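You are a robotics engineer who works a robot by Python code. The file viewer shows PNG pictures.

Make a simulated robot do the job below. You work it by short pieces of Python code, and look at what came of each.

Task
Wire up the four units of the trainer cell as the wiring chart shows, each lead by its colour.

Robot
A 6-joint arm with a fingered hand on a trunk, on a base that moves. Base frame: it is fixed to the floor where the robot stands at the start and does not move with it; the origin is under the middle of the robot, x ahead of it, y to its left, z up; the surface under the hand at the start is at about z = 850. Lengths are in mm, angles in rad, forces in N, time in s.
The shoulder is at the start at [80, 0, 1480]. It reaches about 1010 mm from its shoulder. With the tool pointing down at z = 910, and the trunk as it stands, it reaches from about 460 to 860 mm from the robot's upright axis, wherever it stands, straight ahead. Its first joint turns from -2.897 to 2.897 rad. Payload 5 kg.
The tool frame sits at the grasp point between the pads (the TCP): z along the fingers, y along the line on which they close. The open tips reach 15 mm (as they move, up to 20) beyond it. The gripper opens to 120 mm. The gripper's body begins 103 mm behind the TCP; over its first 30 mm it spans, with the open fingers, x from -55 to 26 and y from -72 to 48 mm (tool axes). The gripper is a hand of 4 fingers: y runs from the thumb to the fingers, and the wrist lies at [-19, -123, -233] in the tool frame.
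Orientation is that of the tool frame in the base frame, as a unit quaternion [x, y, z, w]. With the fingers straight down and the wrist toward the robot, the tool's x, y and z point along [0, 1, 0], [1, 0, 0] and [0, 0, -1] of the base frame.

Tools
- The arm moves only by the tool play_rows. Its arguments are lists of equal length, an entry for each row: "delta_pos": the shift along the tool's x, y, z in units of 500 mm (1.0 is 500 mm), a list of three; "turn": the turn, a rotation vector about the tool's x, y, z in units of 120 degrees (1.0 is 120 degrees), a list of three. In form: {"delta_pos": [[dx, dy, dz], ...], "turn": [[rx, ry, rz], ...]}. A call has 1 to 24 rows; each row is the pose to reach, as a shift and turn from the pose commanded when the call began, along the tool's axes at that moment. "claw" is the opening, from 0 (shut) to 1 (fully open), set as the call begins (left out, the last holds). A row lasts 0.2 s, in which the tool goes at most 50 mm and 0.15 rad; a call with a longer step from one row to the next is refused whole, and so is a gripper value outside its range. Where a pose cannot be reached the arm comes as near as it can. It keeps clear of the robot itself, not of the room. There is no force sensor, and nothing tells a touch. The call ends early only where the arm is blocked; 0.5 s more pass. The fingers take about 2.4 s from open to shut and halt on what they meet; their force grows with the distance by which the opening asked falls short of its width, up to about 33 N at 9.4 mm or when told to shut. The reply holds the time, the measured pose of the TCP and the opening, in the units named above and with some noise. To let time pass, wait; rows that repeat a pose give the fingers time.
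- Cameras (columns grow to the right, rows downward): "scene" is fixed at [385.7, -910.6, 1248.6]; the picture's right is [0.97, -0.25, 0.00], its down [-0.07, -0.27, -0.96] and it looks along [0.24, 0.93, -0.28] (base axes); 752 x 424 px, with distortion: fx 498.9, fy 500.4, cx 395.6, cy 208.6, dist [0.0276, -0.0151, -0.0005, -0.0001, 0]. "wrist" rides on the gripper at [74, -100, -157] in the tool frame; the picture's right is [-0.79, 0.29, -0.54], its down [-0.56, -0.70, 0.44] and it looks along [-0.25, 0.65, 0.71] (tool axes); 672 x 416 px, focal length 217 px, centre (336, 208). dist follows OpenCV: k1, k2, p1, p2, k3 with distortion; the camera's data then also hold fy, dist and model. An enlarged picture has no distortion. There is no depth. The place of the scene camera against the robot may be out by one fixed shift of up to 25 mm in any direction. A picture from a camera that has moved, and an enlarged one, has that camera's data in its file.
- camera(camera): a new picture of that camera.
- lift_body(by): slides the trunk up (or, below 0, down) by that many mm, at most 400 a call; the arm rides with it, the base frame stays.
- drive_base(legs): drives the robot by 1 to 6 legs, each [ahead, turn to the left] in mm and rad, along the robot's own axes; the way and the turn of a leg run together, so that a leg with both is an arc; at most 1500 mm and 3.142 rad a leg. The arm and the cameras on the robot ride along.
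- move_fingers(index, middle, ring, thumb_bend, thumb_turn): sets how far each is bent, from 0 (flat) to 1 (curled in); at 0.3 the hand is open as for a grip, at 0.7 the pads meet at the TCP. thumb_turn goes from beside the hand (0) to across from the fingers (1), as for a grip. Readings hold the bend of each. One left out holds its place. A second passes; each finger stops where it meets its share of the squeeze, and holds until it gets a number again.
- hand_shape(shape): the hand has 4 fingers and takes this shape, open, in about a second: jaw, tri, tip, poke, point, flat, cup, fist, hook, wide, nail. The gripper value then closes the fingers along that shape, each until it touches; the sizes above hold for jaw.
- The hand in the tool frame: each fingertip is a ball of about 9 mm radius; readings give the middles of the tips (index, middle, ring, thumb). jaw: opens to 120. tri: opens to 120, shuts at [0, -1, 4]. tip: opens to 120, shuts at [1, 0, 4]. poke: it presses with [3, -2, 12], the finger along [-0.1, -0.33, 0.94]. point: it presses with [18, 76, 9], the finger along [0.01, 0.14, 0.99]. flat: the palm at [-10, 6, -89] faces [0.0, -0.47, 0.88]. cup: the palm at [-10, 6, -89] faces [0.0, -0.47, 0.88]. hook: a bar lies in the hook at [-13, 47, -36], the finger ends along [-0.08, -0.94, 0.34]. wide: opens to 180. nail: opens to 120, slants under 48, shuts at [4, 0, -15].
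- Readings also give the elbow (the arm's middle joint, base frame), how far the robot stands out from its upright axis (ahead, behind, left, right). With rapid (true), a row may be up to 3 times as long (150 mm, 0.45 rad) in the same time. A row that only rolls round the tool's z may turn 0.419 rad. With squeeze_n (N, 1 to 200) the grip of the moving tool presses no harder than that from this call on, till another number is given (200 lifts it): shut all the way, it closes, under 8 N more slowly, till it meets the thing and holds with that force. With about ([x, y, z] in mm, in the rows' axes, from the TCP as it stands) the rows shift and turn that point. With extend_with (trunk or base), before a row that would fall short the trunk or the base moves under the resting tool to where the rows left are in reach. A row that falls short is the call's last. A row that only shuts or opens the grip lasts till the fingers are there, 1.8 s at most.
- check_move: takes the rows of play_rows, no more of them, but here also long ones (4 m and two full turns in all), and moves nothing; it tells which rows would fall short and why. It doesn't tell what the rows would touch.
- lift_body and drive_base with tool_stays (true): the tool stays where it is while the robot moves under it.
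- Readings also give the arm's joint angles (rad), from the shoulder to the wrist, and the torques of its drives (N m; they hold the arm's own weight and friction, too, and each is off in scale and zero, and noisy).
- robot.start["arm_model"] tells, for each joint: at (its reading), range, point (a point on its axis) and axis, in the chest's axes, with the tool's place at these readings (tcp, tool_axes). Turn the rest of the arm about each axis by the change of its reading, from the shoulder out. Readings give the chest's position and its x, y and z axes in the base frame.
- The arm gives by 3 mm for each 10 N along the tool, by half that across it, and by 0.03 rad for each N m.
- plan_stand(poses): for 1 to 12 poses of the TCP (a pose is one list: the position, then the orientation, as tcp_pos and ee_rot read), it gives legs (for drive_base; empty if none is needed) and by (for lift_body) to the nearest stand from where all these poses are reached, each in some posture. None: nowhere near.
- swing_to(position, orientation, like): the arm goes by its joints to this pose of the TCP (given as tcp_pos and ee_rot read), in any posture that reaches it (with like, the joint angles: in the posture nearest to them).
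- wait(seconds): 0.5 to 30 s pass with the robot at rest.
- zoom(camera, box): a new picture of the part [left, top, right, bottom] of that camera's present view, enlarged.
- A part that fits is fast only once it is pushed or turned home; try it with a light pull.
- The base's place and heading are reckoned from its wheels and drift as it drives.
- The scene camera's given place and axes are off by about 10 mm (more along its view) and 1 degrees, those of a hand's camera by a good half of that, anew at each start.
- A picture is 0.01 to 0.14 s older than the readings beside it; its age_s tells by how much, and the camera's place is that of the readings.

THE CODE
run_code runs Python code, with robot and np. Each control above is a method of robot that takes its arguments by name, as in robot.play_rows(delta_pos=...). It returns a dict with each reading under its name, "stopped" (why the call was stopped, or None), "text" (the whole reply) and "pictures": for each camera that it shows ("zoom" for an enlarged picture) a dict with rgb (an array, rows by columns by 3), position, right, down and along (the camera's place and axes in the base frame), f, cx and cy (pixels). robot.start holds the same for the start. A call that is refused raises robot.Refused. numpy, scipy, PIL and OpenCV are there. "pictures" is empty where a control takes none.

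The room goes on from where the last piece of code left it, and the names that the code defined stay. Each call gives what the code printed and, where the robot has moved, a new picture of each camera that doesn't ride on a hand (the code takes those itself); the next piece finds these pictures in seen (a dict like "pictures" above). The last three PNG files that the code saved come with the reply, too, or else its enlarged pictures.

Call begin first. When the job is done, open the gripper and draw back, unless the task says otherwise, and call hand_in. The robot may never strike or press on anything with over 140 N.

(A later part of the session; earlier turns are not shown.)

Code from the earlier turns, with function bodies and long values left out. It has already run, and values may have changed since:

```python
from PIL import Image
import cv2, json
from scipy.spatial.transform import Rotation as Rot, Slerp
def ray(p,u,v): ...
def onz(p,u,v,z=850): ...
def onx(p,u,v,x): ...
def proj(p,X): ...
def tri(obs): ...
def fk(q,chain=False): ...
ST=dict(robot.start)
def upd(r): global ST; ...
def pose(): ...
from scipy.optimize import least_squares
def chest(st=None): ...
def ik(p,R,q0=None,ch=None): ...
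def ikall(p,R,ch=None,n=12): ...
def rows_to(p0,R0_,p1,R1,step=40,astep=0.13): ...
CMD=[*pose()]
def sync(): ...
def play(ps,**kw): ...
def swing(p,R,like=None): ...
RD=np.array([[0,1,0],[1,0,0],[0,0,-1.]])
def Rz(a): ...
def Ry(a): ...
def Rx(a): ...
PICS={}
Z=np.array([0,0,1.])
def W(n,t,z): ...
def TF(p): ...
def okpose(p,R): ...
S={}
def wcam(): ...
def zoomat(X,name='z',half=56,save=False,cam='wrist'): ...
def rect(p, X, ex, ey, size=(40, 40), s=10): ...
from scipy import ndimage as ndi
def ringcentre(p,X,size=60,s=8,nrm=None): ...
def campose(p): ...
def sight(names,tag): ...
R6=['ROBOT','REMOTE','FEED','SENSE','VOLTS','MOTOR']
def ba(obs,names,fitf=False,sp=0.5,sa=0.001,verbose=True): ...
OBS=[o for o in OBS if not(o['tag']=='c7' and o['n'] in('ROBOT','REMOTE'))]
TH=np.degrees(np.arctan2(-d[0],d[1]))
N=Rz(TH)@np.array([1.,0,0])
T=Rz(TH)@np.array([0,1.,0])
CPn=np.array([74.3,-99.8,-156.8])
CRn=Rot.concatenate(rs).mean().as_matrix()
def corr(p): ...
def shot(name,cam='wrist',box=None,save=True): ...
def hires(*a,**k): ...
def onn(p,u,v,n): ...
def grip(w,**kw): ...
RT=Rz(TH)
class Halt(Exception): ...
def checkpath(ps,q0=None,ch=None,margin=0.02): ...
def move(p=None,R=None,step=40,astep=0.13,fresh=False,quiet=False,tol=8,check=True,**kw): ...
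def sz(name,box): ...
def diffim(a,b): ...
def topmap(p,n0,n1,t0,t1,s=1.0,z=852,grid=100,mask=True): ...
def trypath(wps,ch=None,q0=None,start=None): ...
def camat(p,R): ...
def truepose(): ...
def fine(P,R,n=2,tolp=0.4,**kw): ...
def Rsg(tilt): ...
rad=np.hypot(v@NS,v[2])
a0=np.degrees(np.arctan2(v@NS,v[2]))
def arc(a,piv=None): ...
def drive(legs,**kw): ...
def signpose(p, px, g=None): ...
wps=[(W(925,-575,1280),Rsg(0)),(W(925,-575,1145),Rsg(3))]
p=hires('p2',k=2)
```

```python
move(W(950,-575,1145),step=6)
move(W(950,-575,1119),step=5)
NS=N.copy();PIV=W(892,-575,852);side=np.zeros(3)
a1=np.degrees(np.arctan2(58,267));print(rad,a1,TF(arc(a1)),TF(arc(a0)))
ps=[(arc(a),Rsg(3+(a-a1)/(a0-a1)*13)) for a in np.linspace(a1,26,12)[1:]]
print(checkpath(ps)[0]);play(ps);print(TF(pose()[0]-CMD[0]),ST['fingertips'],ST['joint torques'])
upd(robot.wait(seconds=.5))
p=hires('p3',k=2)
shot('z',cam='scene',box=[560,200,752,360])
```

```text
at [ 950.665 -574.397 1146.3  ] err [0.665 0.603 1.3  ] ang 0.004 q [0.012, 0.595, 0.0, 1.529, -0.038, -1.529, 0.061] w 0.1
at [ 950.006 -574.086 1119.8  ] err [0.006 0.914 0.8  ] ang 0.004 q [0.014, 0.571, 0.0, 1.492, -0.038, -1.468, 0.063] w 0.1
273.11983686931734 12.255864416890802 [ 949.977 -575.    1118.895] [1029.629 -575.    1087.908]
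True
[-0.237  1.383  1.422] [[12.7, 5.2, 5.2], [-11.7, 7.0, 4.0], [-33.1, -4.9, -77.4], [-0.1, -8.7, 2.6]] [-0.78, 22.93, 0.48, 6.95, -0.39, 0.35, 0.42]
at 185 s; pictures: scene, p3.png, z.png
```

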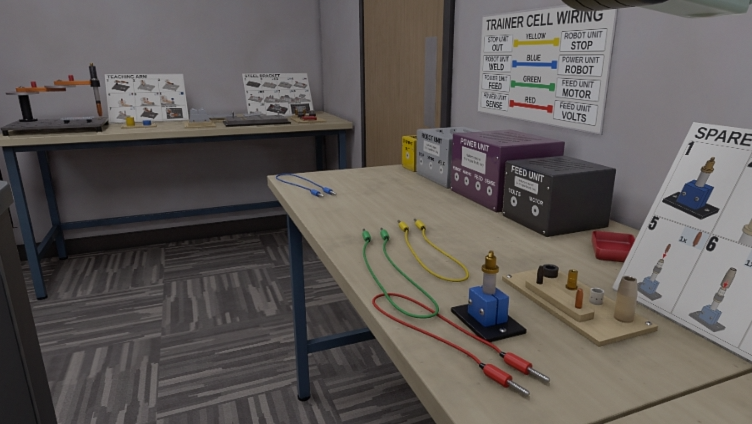

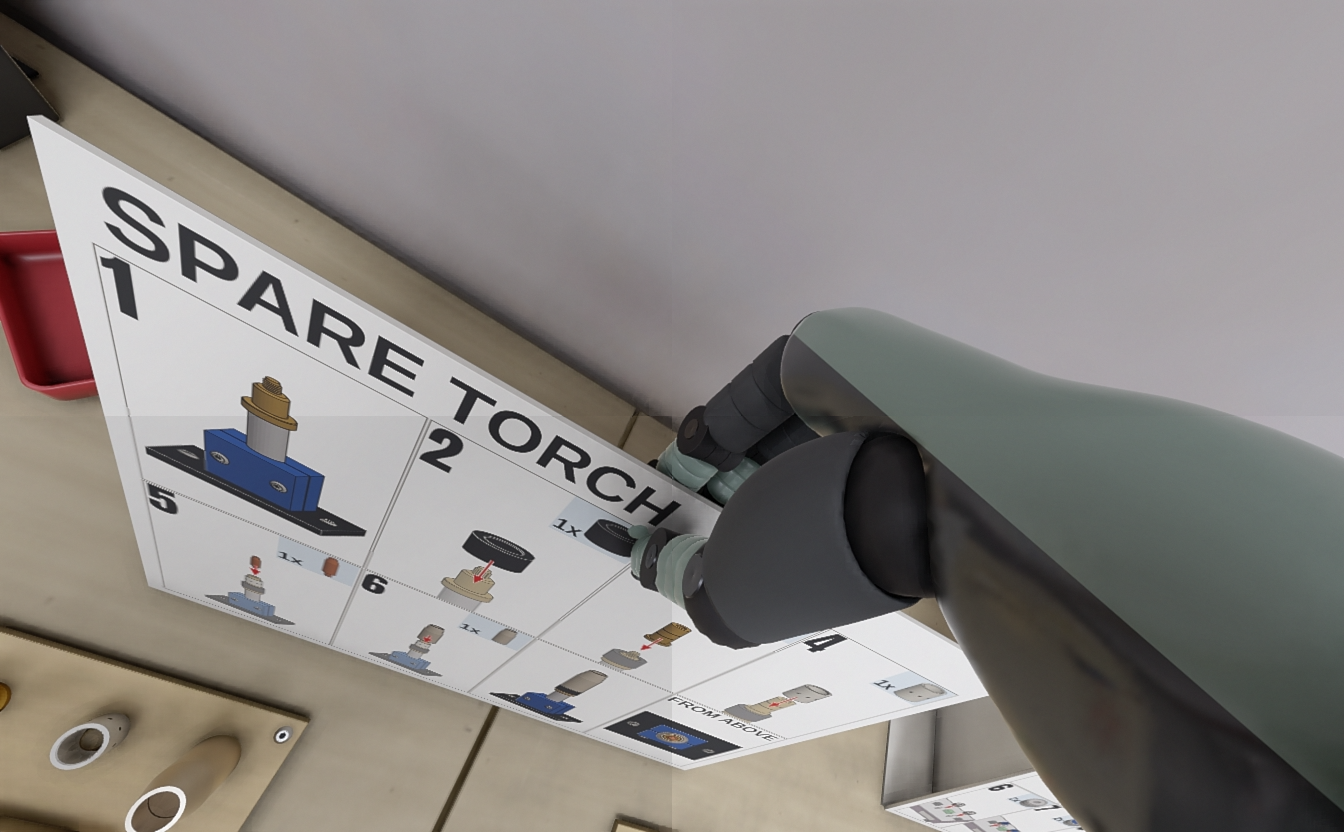

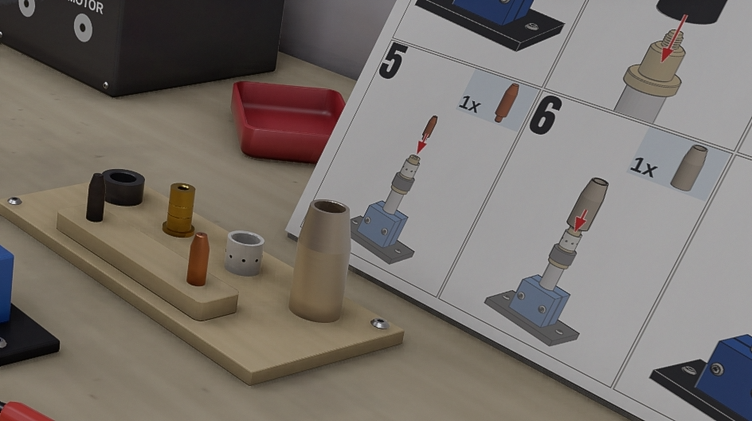

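```python
o,Rb=signpose(PICS['p3'],dict(TL=(28,117),BL=(148,584),BR=(684,768)))
ps=[(arc(a),Rsg(3+(a-a1)/(a0-a1)*13)) for a in np.linspace(26,a0+1,6)[1:]]
print(checkpath(ps)[0]);play(ps);print(TF(pose()[0]-CMD[0]),ST['fingertips'],ST['joint torques'])
upd(robot.wait(seconds=.5))
p=hires('p4',k=2)
```

```text
bottom mid [ 899.038 -571.248  855.614] yaw,tilt,roll [ 0.421 24.668  0.735] grip in board [  2.504   0.984 268.403] res [-0.   0.3 -0.7 -0.9  1.1  0.1 -0.1]
True
[-0.531  0.261  4.13 ] [[10.0, 4.4, 5.2], [-11.7, 7.0, 4.0], [-33.1, -4.9, -77.4], [-0.1, -8.7, 2.6]] [-2.02, 25.06, 0.91, 7.29, -0.15, 1.37, 0.58]
at 187 s; pictures: scene, p4.png
```

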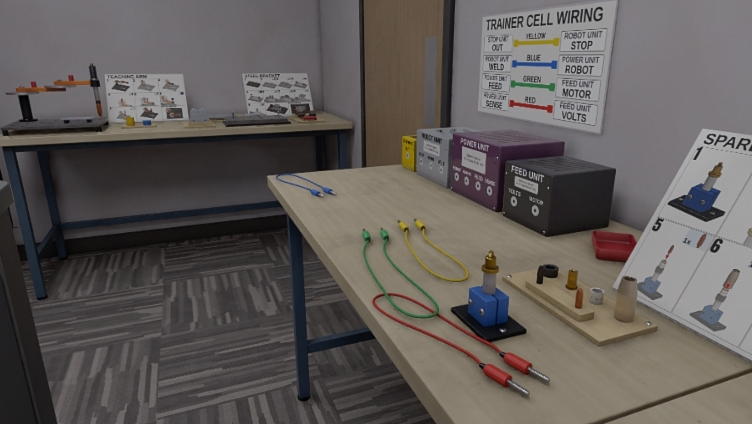

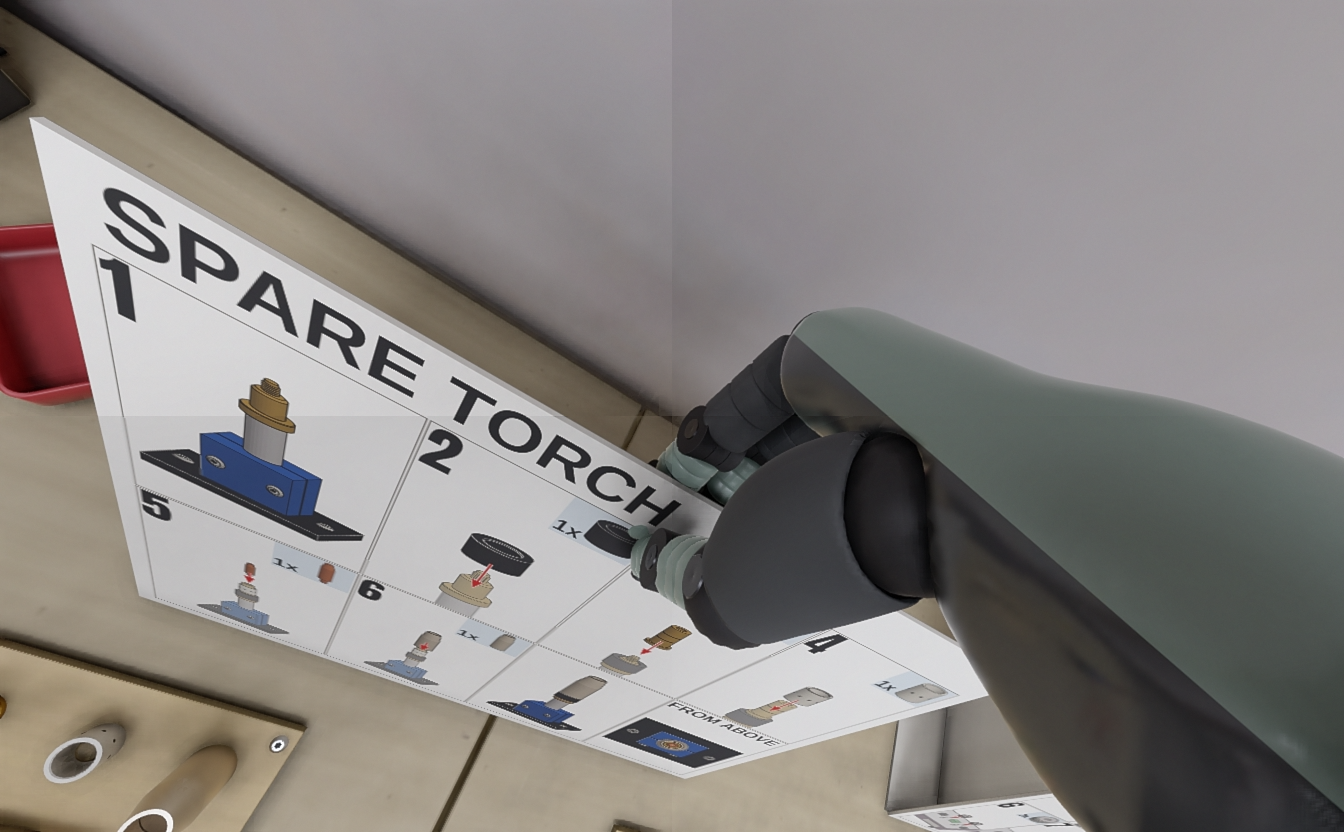

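```python
o,Rb=signpose(PICS['p4'],dict(TL=(30,118),BL=(140,595),BR=(686,777)))
move(CMD[0]+Z*3,check=False)
grip(50);upd(robot.wait(seconds=.7))
upv=Rb[:,2]
print(trypath([(CMD[0]+upv*55,Rsg(8)),(W(900,-575,1290),Rsg(-8))]))
move(CMD[0]+upv*55,Rsg(8),step=12)
move(W(1000,-575,1230),Rsg(0))
move(W(850,-575,1300),RT@Ry(-10)@RD)
upd(robot.wait(seconds=.5))
p=hires('p5',k=2)
```

```text
bottom mid [ 899.084 -572.755  858.337] yaw,tilt,roll [ 0.249 29.934  0.463] grip in board [  2.443   0.677 267.759] res [ 0.   0.4 -0.8 -1.   1.2  0.1 -0.1]
at [1033.291 -574.147 1089.   ] err [-0.434  0.853  0.53 ] ang 0.002 q [0.017, 1.07, 0.0, 0.483, -0.026, -1.203, 0.072] w 0.1
(True, array([ 0.007,  0.595,  0.   ,  1.973, -0.057, -1.784,  0.044]))
at [1060.682 -574.58  1136.   ] err [-0.489  0.746 -0.132] ang 0.007 q [0.016, 0.993, 0.0, 0.749, -0.035, -1.243, 0.073] w 50.1
at [ 998.589 -575.051 1230.5  ] err [-1.411 -0.051  0.5  ] ang 0.006 q [0.012, 0.773, 0.0, 1.443, -0.04, -1.574, 0.054] w 50.1
at [ 849.229 -573.795 1300.8  ] err [-0.771  1.205  0.8  ] ang 0.001 q [0.033, 0.522, 0.0, 2.166, 0.017, -1.868, -0.014] w 50.1
at 196 s; pictures: scene, p5.png
```

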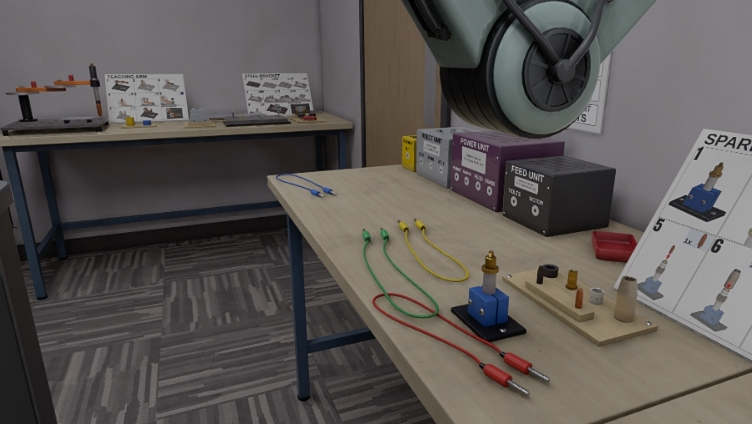

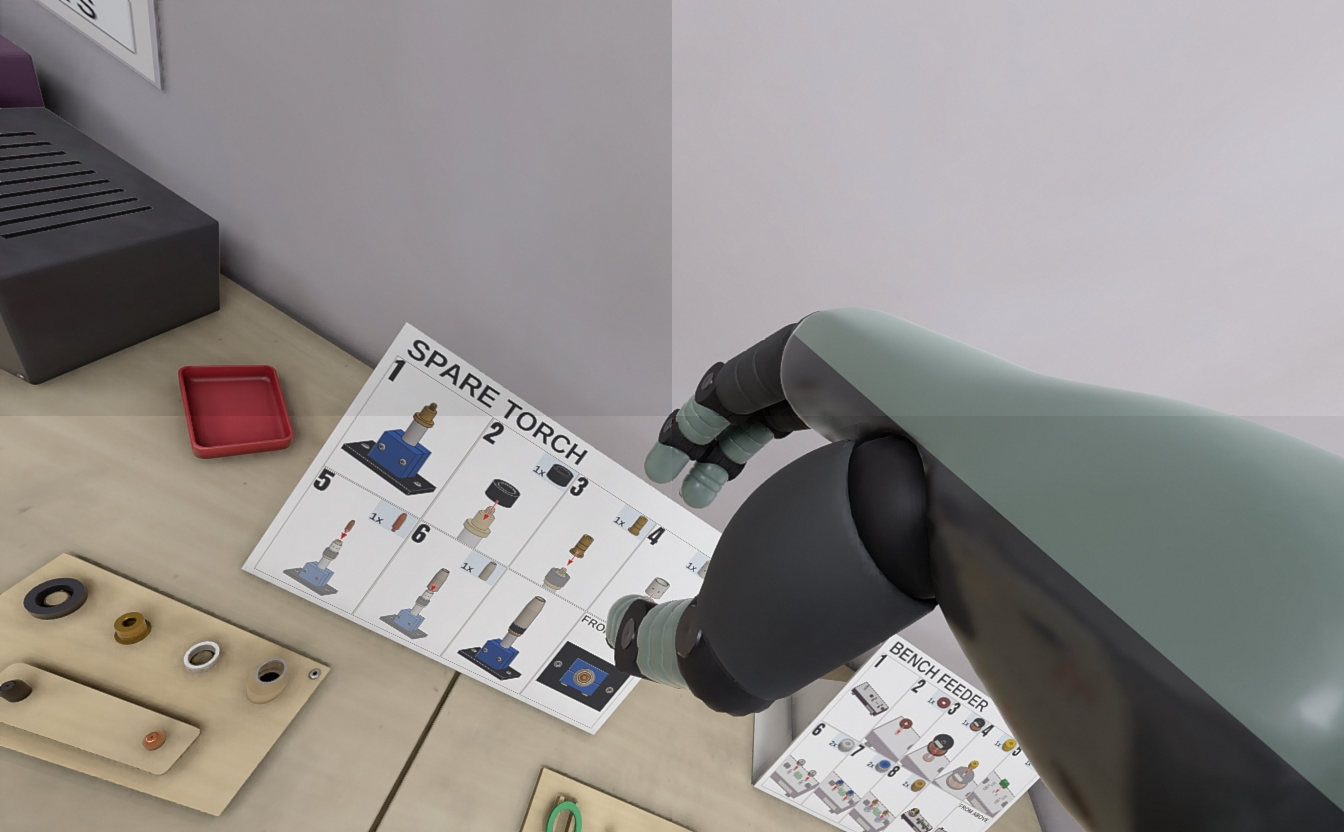

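```python
def Rplug(az,al=8,be=0):
    # pin along tool +x; az = pin heading in the table frame (0 = toward the units), al = lean back
    return RT@Rz(az)@Rx(be)@Ry(-al)@Rz(-90)@RD
def chat(n,t,z,h=0): return (W(n,t,z),RT@Rz(h))
def best(P,R,ch):
    out=[]
    for q0 in ([0,.6,0,1.2,0,-1.3,0],[0,.6,0,1.2,-.7,-1.6,1.6],[0,.6,0,1.2,-.4,-1.8,2.6],[0,.6,0,1.2,.4,-1.8,-2.6],[0,.6,0,1.2,.7,-1.6,-1.6]):
        q,e=ik(P,R,np.array(q0,float),ch);out.append((e,q))
    e,q=min(out,key=lambda x:round(x[0],1));return e,q,(ch[1]@fk(q,True)[3]+ch[0])[2]
for ch_ in [(195,450,1480),(195,450,1400),(195,550,1450)]:
    ch=chat(*ch_);print(ch_)
    for nm,P,az in [('y2',W(745,38,862),85),('y1',W(703,45,862),85),('STOP',W(945,505,905),0),('OUT',W(945,607,905),0),('WELD',W(945,368,905),0),('ROBOT',W(945,277,905),0),('pre',W(880,505,905),0),('b1',W(590,425,862),-78),('b2',W(632,435,862),-78),('b2up',W(632,435,920),-78)]:
        e,q,ez=best(P,Rplug(az),ch);print('  ',nm,round(e,1),q,round(ez))
```

```text
(195, 450, 1480)
   y2 0.0 [ 0.922  0.503  0.     1.028  0.59  -1.211 -0.91 ] 1142
   y1 0.0 [ 0.977  0.409  0.     1.181  0.594 -1.29  -0.923] 1122
   STOP 0.0 [-0.28   0.771  0.     0.671 -0.656 -1.528  1.956] 1215
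   OUT 8.8 [-0.423  1.001  0.     0.208 -0.643 -1.409  2.209] 1293
   WELD 0.0 [-0.066  0.664  0.     0.872 -0.657 -1.472  1.729] 1183
   ROBOT 0.0 [ 0.081  0.667  0.     0.867 -0.645 -1.381  1.612] 1184
   pre 0.0 [-0.311  0.531  0.     1.107 -0.659 -1.703  1.86 ] 1149
   b1 92.8 [-0.101  0.025  0.     1.547 -0.236 -2.007  3.002] 1074
   b2 86.6 [-0.107  0.21   0.     1.302 -0.227 -2.007  3.002] 1090
   b2up 132.0 [-0.162  0.934  0.     0.035 -0.15  -1.893 -3.002] 1269
(195, 450, 1400)
   y2 0.0 [ 0.922  0.495  0.     1.276  0.555 -1.413 -0.776] 1060
   y1 0.0 [ 0.977  0.414  0.     1.408  0.57  -1.484 -0.794] 1043
   STOP 0.0 [-0.28   0.735  0.     0.976 -0.666 -1.741  1.791] 1124
   OUT 0.0 [-0.425  0.882  0.     0.69  -0.644 -1.719  1.992] 1171
   WELD 0.0 [-0.066  0.657  0.     1.12  -0.656 -1.663  1.582] 1101
   ROBOT 0.0 [ 0.081  0.659  0.     1.116 -0.632 -1.575  1.468] 1102
   pre 0.0 [-0.311  0.547  0.     1.315 -0.69  -1.878  1.717] 1072
   b1 149.2 [-0.085 -0.113  0.     1.866 -0.28  -2.007  2.926] 991
   b2 141.4 [-0.16   0.961  0.     0.035 -0.147 -1.939 -3.002] 1199
   b2up 187.5 [-0.102 -0.039  0.     1.89  -0.313 -2.007  2.9  ] 992
(195, 550, 1450)
   y2 0.0 [ 1.015  0.843  0.     0.488  0.662 -1.102 -1.12 ] 1208
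   y1 0.0 [ 1.067  0.689  0.     0.788  0.633 -1.249 -1.069] 1160
   STOP 0.0 [-0.125  0.666  0.     0.957 -0.657 -1.577  1.723] 1154
   OUT 0.0 [-0.283  0.747  0.     0.807 -0.655 -1.618  1.89 ] 1178
   WELD 0.0 [ 0.095  0.658  0.     0.971 -0.635 -1.449  1.543] 1152
   ROBOT 0.0 [ 0.238  0.715  0.     0.866 -0.613 -1.327  1.454] 1168
   pre 0.0 [-0.14   0.468  0.     1.301 -0.664 -1.701  1.645] 1104
   b1 92.6 [ 0.15  -0.003  0.     1.677 -0.415 -2.007  2.669] 1043
   b2 91.7 [ 0.105  0.145  0.     1.482 -0.39  -2.007  2.738] 1053
   b2up 132.1 [ 0.119  0.058  0.     1.708 -0.439 -2.007  2.651] 1046
at 196 s; pictures: none, as the robot has not moved
```

```python
drive([[-110,0]])
def head(): return np.degrees(ST['robot x, y, heading'][2])-TH
def basept():
    x,y,h=ST['robot x, y, heading'];return TF(np.array([x,y,0]))
drive([[0,np.radians(90-head())]])
drive([[470-basept()[1],0]])
drive([[0,np.radians(-head())]])
upd(robot.wait(seconds=1))
p=hires('q1',k=2)
```

```text
base [  80.632 -581.172    0.   ] head 0.5540157751061621 None tcp [ 740.617 -576.172 1300.   ] 50.1
base [  83.625 -581.46     0.   ] head 90.16461493356692 None tcp [  73.909   77.575 1301.   ] 50.1
base [ 72.507 481.714   0.   ] head 90.39379805161926 None tcp [  61.204 1144.049 1299.5  ] 50.1
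base [ 73.108 478.576   0.   ] head 1.2415651292631509 None tcp [ 733.194  500.279 1300.5  ] 50.1
at 214 s; pictures: scene, q1.png
```

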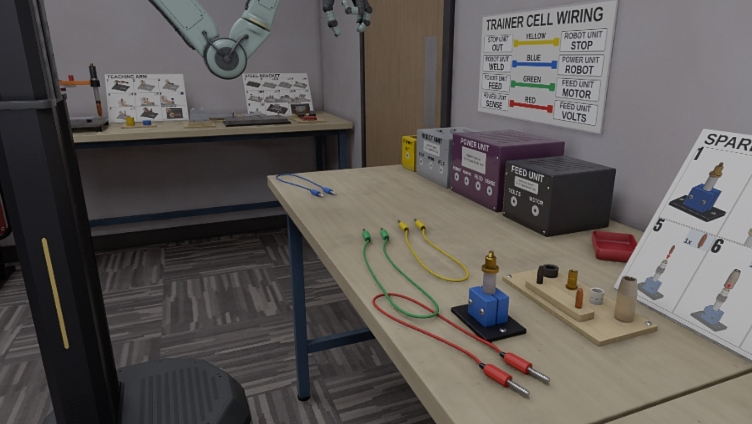

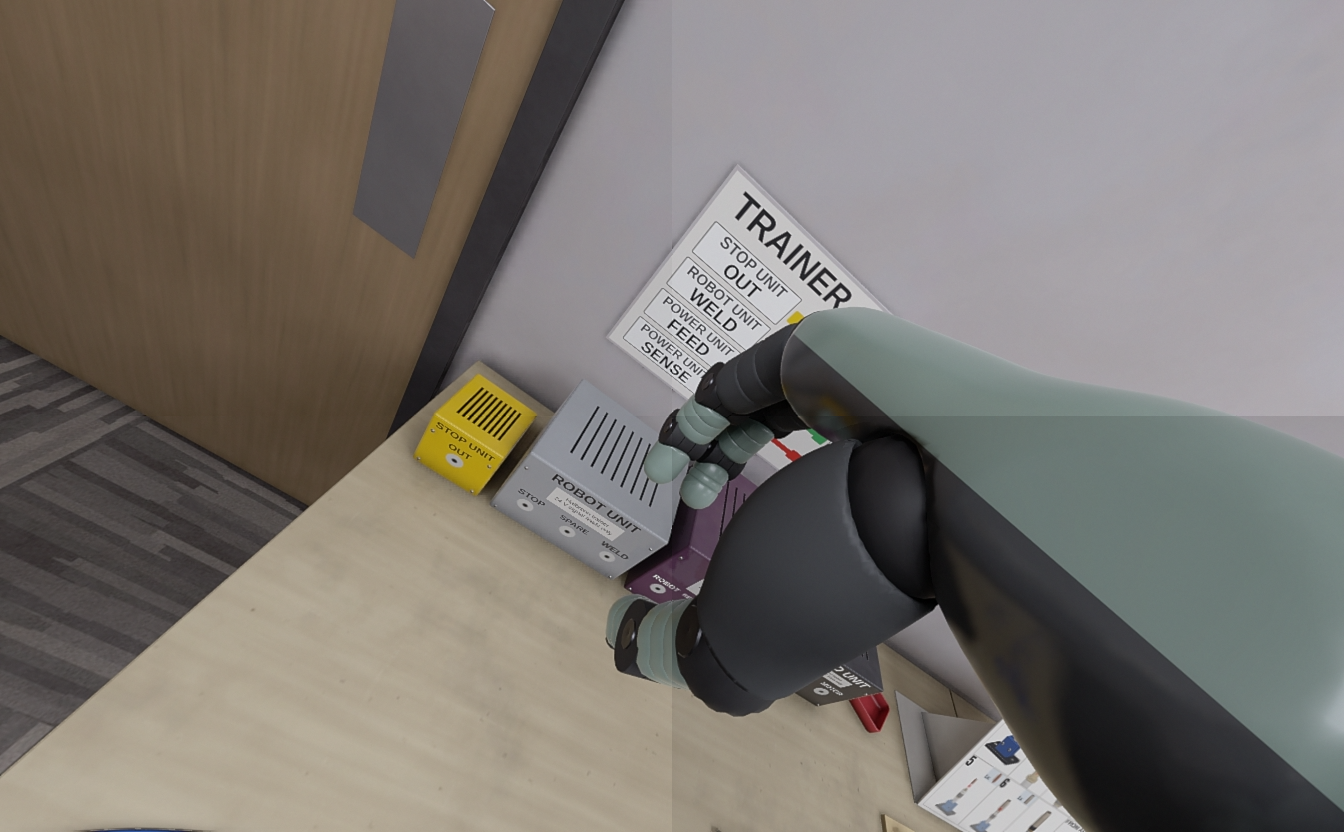

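```python
drive([[128,0]])
move(W(860,470,1230),RT@Ry(-12)@RD)
upd(robot.lift_body(by=-110));sync();print(ST['chest position'],TF(CMD[0]))
upd(robot.wait(seconds=1))
q1=PICS['q1']
def onzT(p,u,v,z): return onz(p,u,v,z)
for n,uv in dict(OUT=(455,461),STOP=(525,505),SPARE=(567,531),WELD=(607,556),ROBOT=(658,589),MOTOR=(822,691)).items():
    X=onz(q1,*uv,z=903);print(n,TF(X));S[n+'b']=X
def sight(names,tag,out=None):
    got=[];out=OBS if out is None else out
    for n in names:
        u,v=proj(wcam(),S[n])
        if not(10<u<662 and 10<v<406): continue
        p=zoomat(S[n]);o=ringcentre(p,S[n])
        if o is None: continue
        uv=proj(p,o[0]);xy=np.array([(uv[0]-p['cx'])/p['f'],(uv[1]-p['cy'])/p['f']])
        out.append(dict(n=n,tag=tag,xy=xy,cam=p['raw'],q=np.array(ST['joint angles']),tcp=pose()));got.append('%s %s'%(n,np.round(o[1],1)))
    print(tag,got)
LB=['OUTb','STOPb','SPAREb','WELDb','ROBOTb']
viewsb=[(W(840,420,1080),RT@Ry(-15)@RD),(W(820,300,1020),RT@Rz(15)@Ry(-25)@RD),(W(800,330,1030),RT@Rz(45)@Ry(-15)@RD),(W(830,470,980),RT@Rz(0)@Ry(-25)@RD),(W(820,400,960),Rplug(30,25)),(W(800,380,960),Rplug(0,25)),(W(800,480,980),Rplug(0,20))]
print(trypath(viewsb))
for P,Rt in viewsb:
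    q,e=ik(P,Rt);c=camat(P,Rt);print(round(e,1),q,(fk(q,True)[3]+chest()[0])[2].round(),[proj(c,S[n]).round() for n in LB])
```

```text
base [198.415 483.894   0.   ] head 0.955086231697738 None tcp [ 863.185  500.169 1299.6  ] 50.1
at [ 858.334  471.172 1230.1  ] err [-1.666  1.172  0.1  ] ang 0.005 q [0.103, 0.353, 0.0, 2.143, 0.063, -1.646, -0.056] w 50.1
[118.2, 511.5, 1444.7] [ 858.779  470.795 1122.   ]
OUT [977.73  624.399 903.   ]
STOP [976.496 516.27  903.   ]
SPARE [976.249 446.999 903.   ]
WELD [975.667 377.265 903.   ]
ROBOT [973.25  282.348 903.   ]
MOTOR [970.905 -71.239 903.   ]
(True, array([-0.249,  0.216,  0.   ,  1.88 , -0.749, -1.861,  1.645]))
0.0 [ 0.241  0.221  0.     2.151  0.176 -1.478 -0.155] 1056.0 [array([174., 187.]), array([236., 226.]), array([272., 248.]), array([304., 268.]), array([344., 293.])]
0.0 [ 0.667  0.186  0.     1.88   0.805 -1.315 -0.802] 1052.0 [array([171., 135.]), array([218., 177.]), array([248., 204.]), array([279., 231.]), array([320., 268.])]
0.0 [ 0.648  0.395  0.     1.708  0.921 -1.78  -1.055] 1084.0 [array([293., 164.]), array([312., 200.]), array([327., 227.]), array([343., 259.]), array([369., 310.])]
0.0 [ 0.125 -0.054  0.     2.044  0.12  -0.914 -0.124] 1036.0 [array([217., 174.]), array([282., 218.]), array([319., 242.]), array([352., 264.]), array([393., 292.])]
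0.0 [ 0.12   0.056  0.     1.994 -0.302 -1.348  1.052] 1040.0 [array([-28., 320.]), array([142., 247.]), array([211., 216.]), array([263., 194.]), array([317., 171.])]
0.0 [-0.021  0.112  0.     1.925 -0.662 -1.616  1.58 ] 1045.0 [array([-378.,  774.]), array([ 17., 390.]), array([115., 294.]), array([176., 234.]), array([231., 182.])]
0.0 [-0.249  0.216  0.     1.88  -0.749 -1.861  1.645] 1055.0 [array([ -2., 401.]), array([142., 264.]), array([192., 215.]), array([228., 180.]), array([263., 148.])]
at 221 s; pictures: scene
```

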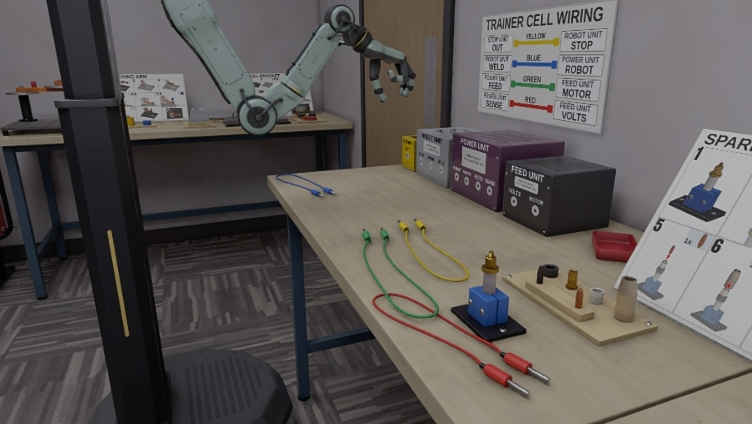

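```python
RAW=[]
def sight(names,tag):
    got=[]
    for n in names:
        u,v=proj(wcam(),S[n])
        if not(10<u<662 and 10<v<406): continue
        p=zoomat(S[n]);RAW.append((n,tag,p))
for i,(P,Rt) in enumerate(viewsb):
    move(P,Rt);upd(robot.wait(seconds=.5));sight(LB,'b%d'%i)
tiles=[rect(p,S[n],-T,-Z,(50,50),4) for n,t,p in RAW]
while len(tiles)%7: tiles.append(tiles[0]*0)
Image.fromarray(np.vstack([np.hstack(tiles[i:i+7]) for i in range(0,len(tiles),7)])).save('r.png');print([(n,t) for n,t,p in RAW])
```

```text
at [ 837.686  418.719 1078.9  ] err [-2.314 -1.281 -1.1  ] ang 0.009 q [0.251, 0.213, 0.0, 2.154, 0.192, -1.475, -0.161] w 50.1
at [ 821.414  300.799 1018.4  ] err [ 1.414  0.799 -1.6  ] ang 0.006 q [0.668, 0.182, 0.0, 1.873, 0.815, -1.307, -0.812] w 50.1
at [ 802.066  329.3   1026.9  ] err [ 2.066 -0.7   -3.1  ] ang 0.009 q [0.648, 0.394, 0.0, 1.702, 0.923, -1.78, -1.065] w 50.1
at [830.537 470.353 979.4  ] err [ 0.537  0.353 -0.6  ] ang 0.000 q [0.124, -0.058, 0.0, 2.044, 0.119, -0.911, -0.124] w 50.1
at [819.177 400.369 958.6  ] err [-0.823  0.369 -1.4  ] ang 0.003 q [0.119, 0.052, 0.0, 1.993, -0.3, -1.346, 1.056] w 50.1
at [799.835 380.028 958.1  ] err [-0.165  0.028 -1.9  ] ang 0.008 q [-0.023, 0.106, 0.0, 1.927, -0.661, -1.606, 1.583] w 50.1
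at [799.041 480.984 979.2  ] err [-0.959  0.984 -0.8  ] ang 0.007 q [-0.253, 0.208, 0.0, 1.885, -0.75, -1.854, 1.651] w 50.1
[('OUTb', 'b0'), ('STOPb', 'b0'), ('SPAREb', 'b0'), ('WELDb', 'b0'), ('ROBOTb', 'b0'), ('OUTb', 'b1'), ('STOPb', 'b1'), ('SPAREb', 'b1'), ('WELDb', 'b1'), ('ROBOTb', 'b1'), ('OUTb', 'b2'), ('STOPb', 'b2'), ('SPAREb', 'b2'), ('WELDb', 'b2'), ('ROBOTb', 'b2'), ('OUTb', 'b3'), ('STOPb', 'b3'), ('SPAREb', 'b3'), ('WELDb', 'b3'), ('ROBOTb', 'b3'), ('STOPb', 'b4'), ('SPAREb', 'b4'), ('WELDb', 'b4'), ('ROBOTb', 'b4'), ('STOPb', 'b5'), ('SPAREb', 'b5'), ('WELDb', 'b5'), ('ROBOTb', 'b5'), ('STOPb', 'b6'), ('SPAREb', 'b6'), ('WELDb', 'b6'), ('ROBOTb', 'b6')]
at 234 s; pictures: scene, r.png
```

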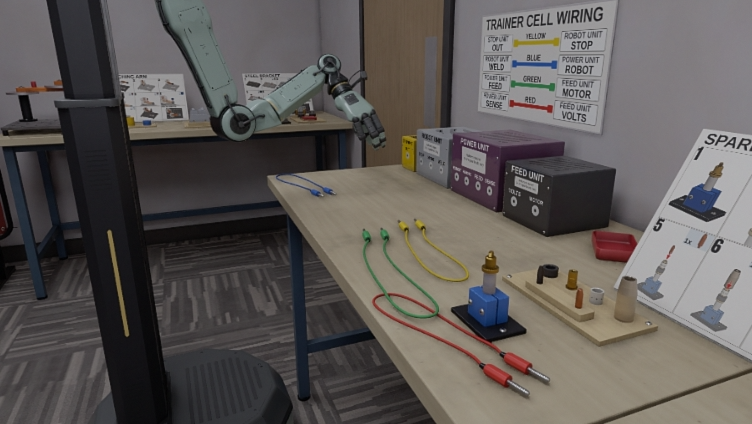

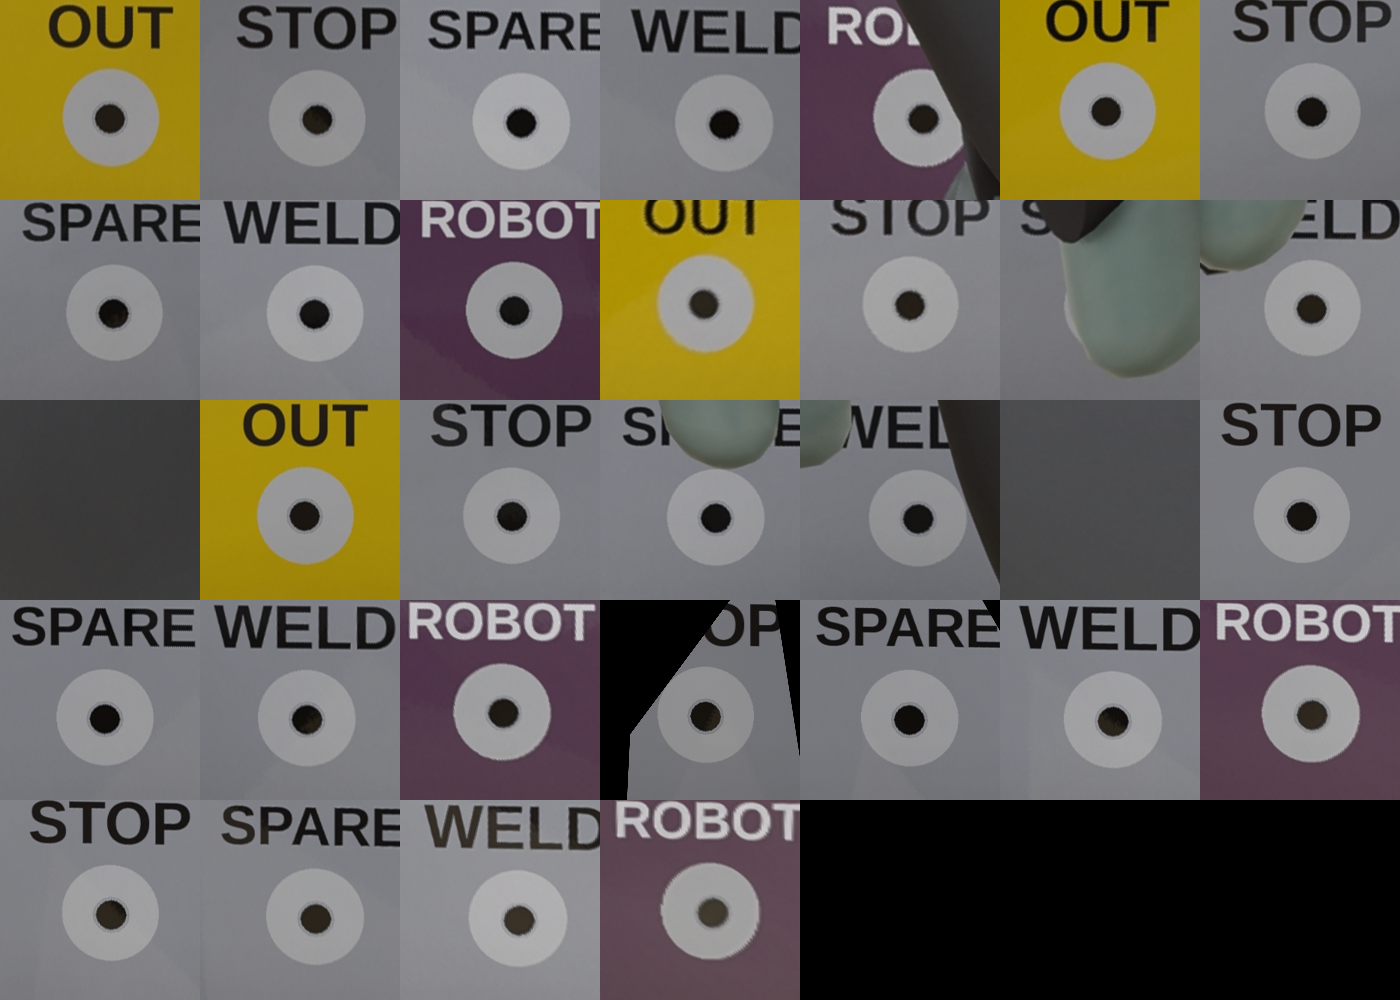

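```python
def holecentre(p,X,size=30,s=12):
    im=rect(p,X,-T,-Z,(size,size),s).astype(np.float32)
    g=cv2.GaussianBlur(im.mean(2),(0,0),1.5)
    best=None
    for thr in (60,75,90,105):
        lab,n=ndi.label(g<thr)
        for k in range(1,n+1):
            mk=ndi.binary_fill_holes(lab==k);A=mk.sum()/s/s
            if A<28 or A>62: continue
            yy,xx=np.nonzero(mk);cx,cy=xx.mean(),yy.mean()
            Y,Xg=np.mgrid[:g.shape[0],:g.shape[1]];rr=np.hypot(Xg-cx,Y-cy)/s
            inner=np.median(g[rr<2.5]);ann=g[(rr>5)&(rr<6)];outer=np.median(ann)
            if outer-inner<35 or np.percentile(ann,3)<(inner+outer)/2+5: continue
            m2=ndi.binary_fill_holes((g<(inner+outer)/2)&(rr<5.2));yy,xx=np.nonzero(m2)
            ev=np.linalg.eigvalsh(np.cov(xx,yy))
            if ev[0]/ev[1]<.6: continue
            best=(xx.mean(),yy.mean(),4*np.sqrt(ev)/s);break
        if best: break
    if best is None: return None
    cx,cy,dia=best
    return np.array(X)+(-T)*((cx+.5)/s-size/2)+(-Z)*((cy+.5)/s-size/2),dia
def toobs(raw):
    out=[]
    for n,tag,p in raw:
        o=holecentre(p,S[n])
        if o is None: print('none',n,tag);continue
        uv=proj(p,o[0]);xy=np.array([(uv[0]-p['cx'])/p['f'],(uv[1]-p['cy'])/p['f']])
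        out.append(dict(n=n,tag=tag,xy=xy,cam=p['raw'],dia=o[1]))
    return out
OB=toobs(RAW);print(np.mean([o['dia'] for o in OB],0))
o=ba(OB,LB,sp=0.25,sa=0.0004)
o=ba(OBS+OB,R6+LB,sp=0.25,sa=0.0004)
```

```text
none SPAREb b2
none ROBOTb b2
none ROBOTb b3
[7.274 7.475]
dp [ 4.806 -8.694 11.026] [1.279 1.257 1.755] dr [14.236  5.027 -5.972] [1.803 2.177 2.757] df -1.2054260427057816e-08 9.999932328887265e-06 rms 0.3566140319869781 cost 28.100639155177273
OUTb [976.11  622.493 903.561] [0.954 0.924 1.997]
STOPb [974.82  513.274 903.247] [0.759 0.625 1.992]
SPAREb [974.029 443.819 903.025] [0.724 0.499 2.004]
WELDb [973.254 374.261 902.844] [0.742 0.453 2.026]
ROBOTb [972.059 279.823 902.712] [0.879 0.576 2.016]
b0 [0.026 0.724 0.225] [ 0.825 -0.168 -0.163]
b1 [-0.062  0.23  -0.093] [-0.006 -0.131  0.143]
b2 [-0.115 -0.172 -0.985] [-0.401 -0.212 -0.007]
b3 [ 0.341 -0.421  0.874] [ 0.097  0.574 -0.034]
b4 [-0.182 -1.057  0.462] [0.016 0.322 0.214]
b5 [ 0.619 -0.009 -0.304] [-0.024 -0.101 -0.02 ]
b6 [-0.183  0.349 -0.116] [-0.157 -0.01  -0.123]
dp [ 3.469 -7.622 11.783] [0.492 0.44  0.521] dr [15.158  6.159 -8.155] [0.892 1.084 1.091] df -8.902190922081973e-08 1.0000280647270486e-05 rms 0.300658305260985 cost 38.84999763797623
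ROBOT [967.929 277.458 904.709] [1.125 1.735 1.267]
REMOTE [967.968 223.554 904.343] [1.072 1.431 1.229]
FEED [968.129 164.925 903.823] [1.038 1.149 1.196]
SENSE [968.23  110.799 903.389] [1.015 0.912 1.174]
VOLTS [968.339   7.313 902.654] [1.034 0.526 1.21 ]
MOTOR [968.245 -71.979 902.287] [1.001 0.308 1.187]
OUTb [976.492 622.958 901.317] [0.611 0.578 0.873]
STOPb [975.358 513.66  901.181] [0.508 0.364 0.806]
SPAREb [974.629 444.122 901.091] [0.507 0.297 0.788]
WELDb [973.947 374.468 901.003] [0.504 0.295 0.762]
ROBOTb [972.869 279.897 901.029] [0.592 0.414 0.778]
b0 [0.085 1.258 0.168] [ 0.858 -0.151 -0.087]
b1 [-0.178  0.328 -0.102] [ 0.013 -0.265  0.157]
b2 [-0.062 -0.163 -1.265] [-0.507 -0.2   -0.086]
b3 [ 0.253 -0.113  0.551] [0.128 0.291 0.048]
b4 [-0.1   -1.466  0.387] [-0.003  0.298  0.326]
b5 [ 0.496 -0.178 -0.222] [ 0.101 -0.04  -0.023]
b6 [-0.268  0.281 -0.074] [-0.097  0.017 -0.136]
c0 [-0.366 -0.107  0.075] [ 0.011 -0.27  -0.201]
c1 [-0.039  0.026 -0.235] [-0.294 -0.007  0.103]
c3 [-0.004 -0.113 -0.003] [-0.091  0.014 -0.029]
c4 [0.086 0.031 0.17 ] [0.15  0.298 0.017]
c5 [ 0.163 -0.117 -0.093] [-0.034  0.125 -0.305]
c6 [0.213 0.091 0.523] [0.284 0.208 0.168]
c7 [-0.155  0.221 -0.247] [-0.227 -0.283  0.046]
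at 234 s; pictures: none, as the robot has not moved
```

```python
tc={t:p['tcp'] for n,t,p in RAW}
OB2=[dict(o,cam=(tc[o['tag']][0]+tc[o['tag']][1]@CPn,tc[o['tag']][1]@CRn)) for o in OB]
o=ba(OB2,LB,sp=0.25,sa=0.001)
for (n,t,p) in RAW:
    if n=='WELDb':
        P,Rt=viewsb[int(t[1])];print(t,'tcp-cmd',TF(p['tcp'][0]-P),'cam-cmd',TF(p['tool'][0]-P),Rot.from_matrix(p['tool'][1]@Rt.T).as_rotvec()*1000,p['age_s'])
```

```text
dp [ 3.955 -8.311  9.079] [1.034 1.088 1.795] dr [12.598  8.14  -7.599] [2.21  2.284 3.016] df 1.9243017698801312e-08 9.999950825568945e-06 rms 0.2589380949112557 cost 13.430922501795314
OUTb [977.27  623.132 901.339] [1.027 0.819 1.678]
STOPb [975.684 512.848 901.275] [0.735 0.555 1.662]
SPAREb [974.608 442.672 901.28 ] [0.693 0.529 1.687]
WELDb [973.558 372.476 901.303] [0.745 0.563 1.715]
ROBOTb [972.091 277.194 901.371] [0.974 0.699 1.75 ]
b0 [ 0.142 -0.048 -0.129] [-0.132  0.469 -0.254]
b1 [ 0.073 -0.02   0.013] [-0.22   0.988  0.66 ]
b2 [-0.146  0.07   0.068] [ 3.445 -2.4   -0.402]
b3 [-0.163 -0.076  0.062] [-0.333  0.248 -0.157]
b4 [ 0.128 -0.043 -0.314] [-0.427  0.059  0.154]
b5 [-0.066 -0.036  0.134] [ 1.701 -0.178 -0.517]
b6 [0.019 0.187 0.053] [-1.005 -0.294  0.557]
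b0 tcp-cmd [-2.381 -1.067 -0.9  ] cam-cmd [-2.258 -1.511 -1.989] [3.862 1.808 2.584] 0.018
b1 tcp-cmd [ 1.381  0.601 -1.7  ] cam-cmd [ 2.026  1.341 -2.042] [ 3.152 -4.021  3.133] 0.039
b2 tcp-cmd [ 1.918 -0.979 -2.9  ] cam-cmd [ 2.398  0.672 -1.08 ] [2.602 0.226 7.82 ] 0.023
b3 tcp-cmd [ 0.406  0.172 -0.9  ] cam-cmd [-0.132  0.227 -1.486] [-0.243  0.996  4.119] 0.032
b4 tcp-cmd [-0.954  0.188 -1.6  ] cam-cmd [ 0.123  2.984 -2.293] [2.202 3.414 4.148] 0.023
b5 tcp-cmd [ 0.032 -0.004 -2.   ] cam-cmd [ 0.262  2.26  -1.425] [ 0.64  -3.038  7.734] 0.017
b6 tcp-cmd [-1.254  0.424 -2.2  ] cam-cmd [-0.213  1.605 -2.223] [ 3.672 -3.968  4.942] 0.046
at 234 s; pictures: none, as the robot has not moved
```

```python
def blend(tcp,raw,wp=0.25,wa=0.6):
    c,Rc=raw;U,_,Vt=np.linalg.svd(Rc);Rc=U@Vt
    Rt=Rc@CRn.T;pt=c-Rt@CPn
    p=tcp[0]*(1-wp)+pt*wp;R=Rot.from_rotvec(Rot.from_matrix(Rt@tcp[1].T).as_rotvec()*wa).as_matrix()@tcp[1]
    return p,R
for o in OB:o['tcp']=tc[o['tag']]
def reb(obs,wp,wa):
    out=[]
    for o in obs:
        p,R=blend(o['tcp'],o['cam'],wp,wa);out.append(dict(o,cam=(p+R@CPn,R@CRn)))
    return out
import io,contextlib
for wp in (0,.3,.6,1):
  for wa in (0,.5,1):
    b=io.StringIO()
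    with contextlib.redirect_stdout(b): ba(reb(OBS+OB,wp,wa),R6+LB,sp=0.3,sa=0.001)
    print(wp,wa,b.getvalue().split('\n')[0])
```

```text
0 0 dp [ 3.57  -8.356  9.658] [0.686 0.576 0.844] dr [11.742  8.744 -7.194] [1.375 1.589 1.708] df -3.350266133842878e-09 9.9997882042795e-06 rms 0.1996659407199679 cost 21.982217181522042
0 0.5 dp [ 3.869 -8.269  9.41 ] [0.634 0.548 0.796] dr [12.857  7.886 -7.546] [1.295 1.464 1.593] df -5.2649729212198876e-09 9.999751335289921e-06 rms 0.17296798212833747 cost 15.430103226723757
0 1 dp [ 4.151 -8.163  9.155] [0.616 0.541 0.772] dr [13.892  6.986 -7.907] [1.264 1.411 1.566] df -1.1821456040675866e-08 9.999741290319515e-06 rms 0.18505846250373167 cost 13.631527542395034
0.3 0 dp [ 3.376 -8.303 10.366] [0.688 0.568 0.822] dr [12.427  8.693 -7.105] [1.346 1.546 1.645] df -2.0161899429294962e-08 9.999802364714153e-06 rms 0.18033894987085156 cost 17.919116900646337
0.3 0.5 dp [ 3.709 -8.222 10.109] [0.639 0.543 0.776] dr [13.414  7.74  -7.405] [1.264 1.433 1.527] df -2.2398193619006852e-08 9.999770767944298e-06 rms 0.1436596365383259 cost 12.28560478159452
0.3 1 dp [ 3.991 -8.088  9.86 ] [0.625 0.539 0.759] dr [14.326  6.778 -7.704] [1.233 1.393 1.516] df -2.6283249150502886e-08 9.999774848147372e-06 rms 0.1540127003680925 cost 11.81767759937031
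0.6 0 dp [ 3.13  -8.181 11.112] [0.696 0.57  0.801] dr [12.98   8.619 -6.927] [1.325 1.529 1.582] df -3.363592372771287e-08 9.999850783725609e-06 rms 0.18874333479099167 cost 17.0881753139588
0.6 0.5 dp [ 3.491 -8.101 10.846] [0.657 0.549 0.763] dr [13.817  7.582 -7.174] [1.256 1.439 1.497] df -3.443179742857215e-08 9.99982542949962e-06 rms 0.15169997070365351 cost 12.973784243878278
0.6 1 dp [ 3.763 -7.954 10.607] [0.646 0.547 0.761] dr [14.664  6.583 -7.521] [1.233 1.416 1.521] df -3.866055532883161e-08 9.999848479397128e-06 rms 0.15967415801634136 cost 14.070947727105914
1 0 dp [ 2.792 -7.988 12.1  ] [0.723 0.583 0.787] dr [13.52   8.456 -6.536] [1.336 1.568 1.573] df -4.4443861615037726e-08 9.999926185035945e-06 rms 0.24675065823641829 cost 21.889100672748782
1 0.5 dp [ 3.108 -7.903 11.863] [0.698 0.571 0.769] dr [14.315  7.432 -6.995] [1.291 1.504 1.544] df -4.864375323406058e-08 9.999943035074553e-06 rms 0.21433076503103124 cost 19.884863876051256
1 1 dp [ 3.394 -7.766 11.638] [0.689 0.571 0.785] dr [15.19   6.358 -7.577] [1.272 1.493 1.597] df -5.626411084197562e-08 1.0000013143041206e-05 rms 0.21080605223220603 cost 22.401884697906983
at 234 s; pictures: none, as the robot has not moved
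```

```python
DP,DR,_,PP=ba(reb(OBS+OB,.3,.75),R6+LB,sp=0.4,sa=0.001)
for n in PP:S[n]=PP[n].copy()
CP=CPn+CRn@DP;CR=CRn@Rot.from_rotvec(DR).as_matrix();print(CP)
def corr(p):
    if 'raw' not in p: p['raw']=campose(p)
    tp,tR=blend(p['tcp'],p['raw'],.3,.75);p['tool']=(tp,tR)
    p['position']=tp+tR@CP;p['right'],p['down'],p['along']=(tR@CR).T
    return p
d=S['OUTb']-S['ROBOTb'];print('face heading',np.degrees(np.arctan2(-d[0],d[1]))-TH)
wps=[(W(780,300,1000),Rplug(45,10)),(W(748,45,960),Rplug(85,8))]
print(trypath(wps))
for P,Rt in wps: move(P,Rt)
grip(32);upd(robot.wait(seconds=.5))
p=hires('y0',k=3,box=(112,139,448,416))
Image.fromarray(topmap(p,660,800,-40,140,s=6,z=860,grid=20)).save('r.png')
```

```text
dp [ 3.766 -8.111 10.13 ] [0.684 0.602 0.838] dr [13.812  7.177 -7.722] [1.313 1.511 1.605] df -1.4852145252187097e-08 9.999788071792005e-06 rms 0.11868969250254797 cost 9.83739566312541
ROBOT [969.891 279.547 902.708] [1.964 2.979 2.227]
REMOTE [969.811 225.148 902.366] [1.875 2.444 2.122]
FEED [969.853 165.978 901.867] [1.793 1.932 2.016]
SENSE [969.856 111.373 901.44 ] [1.732 1.513 1.94 ]
VOLTS [969.795   6.98  900.697] [1.694 0.844 1.893]
MOTOR [969.673 -73.019 900.211] [1.661 0.486 1.85 ]
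OUTb [976.936 623.026 901.319] [0.889 0.819 1.201]
STOPb [975.603 513.133 901.197] [0.696 0.508 1.104]
SPAREb [974.682 443.187 901.171] [0.665 0.408 1.08 ]
WELDb [973.827 373.172 901.125] [0.66  0.389 1.06 ]
ROBOTb [972.559 278.131 901.155] [0.77  0.507 1.078]
b0 [ 0.18   0.2   -0.063] [ 0.715 -0.29  -0.158]
b1 [-0.014 -0.03  -0.062] [-0.318  0.129  0.344]
b2 [-0.227  0.144 -0.027] [ 0.346 -0.993 -0.19 ]
b3 [-0.079 -0.258  0.142] [-0.189  0.565 -0.082]
b4 [ 0.082 -0.344 -0.062] [-0.14   0.603  0.695]
b5 [ 0.138 -0.076  0.016] [ 0.461 -0.317 -0.231]
b6 [-0.088  0.361  0.063] [-0.259 -0.098  0.005]
c0 [-0.02  -0.11   0.344] [ 0.466  0.157 -0.432]
c1 [-0.22  -0.188 -0.06 ] [-0.692 -0.16  -0.087]
c3 [ 0.098 -0.059  0.026] [-0.142  0.401  0.021]
c4 [0.005 0.093 0.09 ] [0.485 0.418 0.287]
c5 [ 0.022  0.097 -0.182] [-0.005 -0.46  -0.421]
c6 [ 0.338  0.015 -0.012] [-0.049  0.698  0.275]
c7 [-0.185  0.144 -0.148] [-0.549 -0.792  0.013]
[  73.305  -86.419 -155.204]
face heading -0.7272256528529528
(True, array([ 0.975,  0.58 ,  0.   ,  1.293,  0.562, -1.516, -0.751]))
at [779.889 299.695 997.7  ] err [-0.111 -0.305 -2.3  ] ang 0.012 q [0.389, 0.159, 0.0, 2.061, -0.105, -1.56, 0.433] w 50.1
at [749.455  44.56  958.2  ] err [ 1.455 -0.44  -1.8  ] ang 0.006 q [0.974, 0.581, 0.0, 1.279, 0.565, -1.504, -0.757] w 50.1
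Traceback (most recent call last):
  File "code51", line 15, in <module>
    p=hires('y0',k=3,box=(112,139,448,416))
  File "code17", line 28, in hires
    def hires(*a,**k): return corr(_h(*a,**k))
                                   ~~^^^^^^^^
  File "code11", line 13, in hires
    p=robot.zoom(camera='wrist',box=bx)['pictures']['zoom']
      ~~~~~~~~~~^^^^^^^^^^^^^^^^^^^^^^^
Refused: 416.3333333333333 is not a number from 0 to 416
at 241 s; pictures: scene, 424_zoom.png, 425_zoom.png
```

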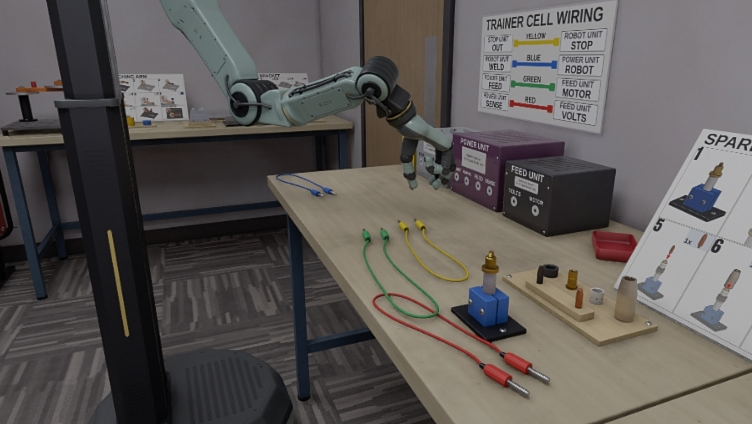

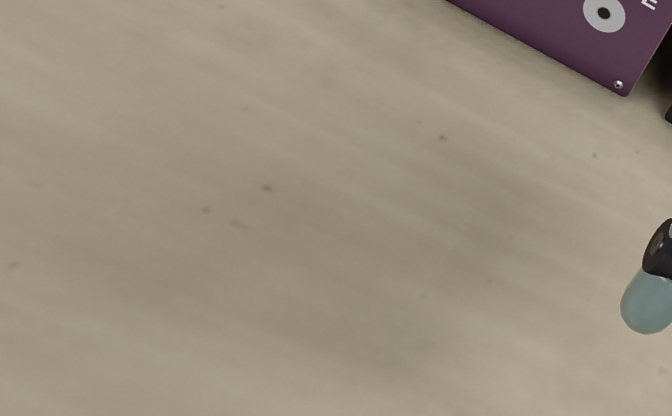

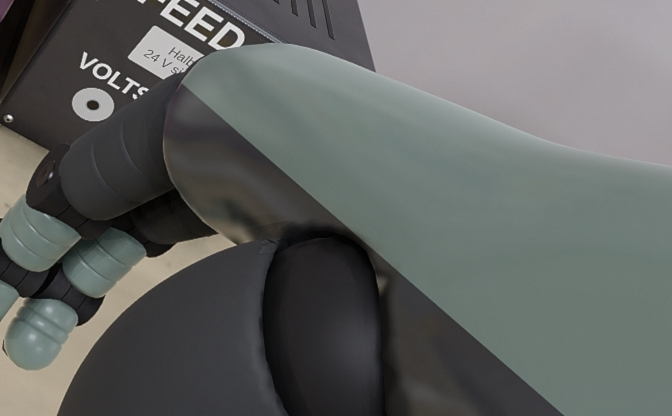

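```python
p=zoomat(W(728,55,860),'y0',half=84,save=True)
m1=topmap(p,670,790,-20,130,s=5,z=860,grid=20)
move(W(790,-10,950),Rplug(85,8));upd(robot.wait(seconds=.5))
p2=zoomat(W(728,55,860),'y1',half=84,save=True)
m2=topmap(p2,670,790,-20,130,s=5,z=860,grid=20)
Image.fromarray(np.hstack([m1,m2])).save('r.png')
```

```text
at [792.471 -11.428 947.8  ] err [ 2.471 -1.428 -2.2  ] ang 0.008 q [0.97, 0.81, 0.0, 0.827, 0.585, -1.318, -0.876] w 31.1
at 243 s; pictures: scene, y0.png, y1.png, r.png
```

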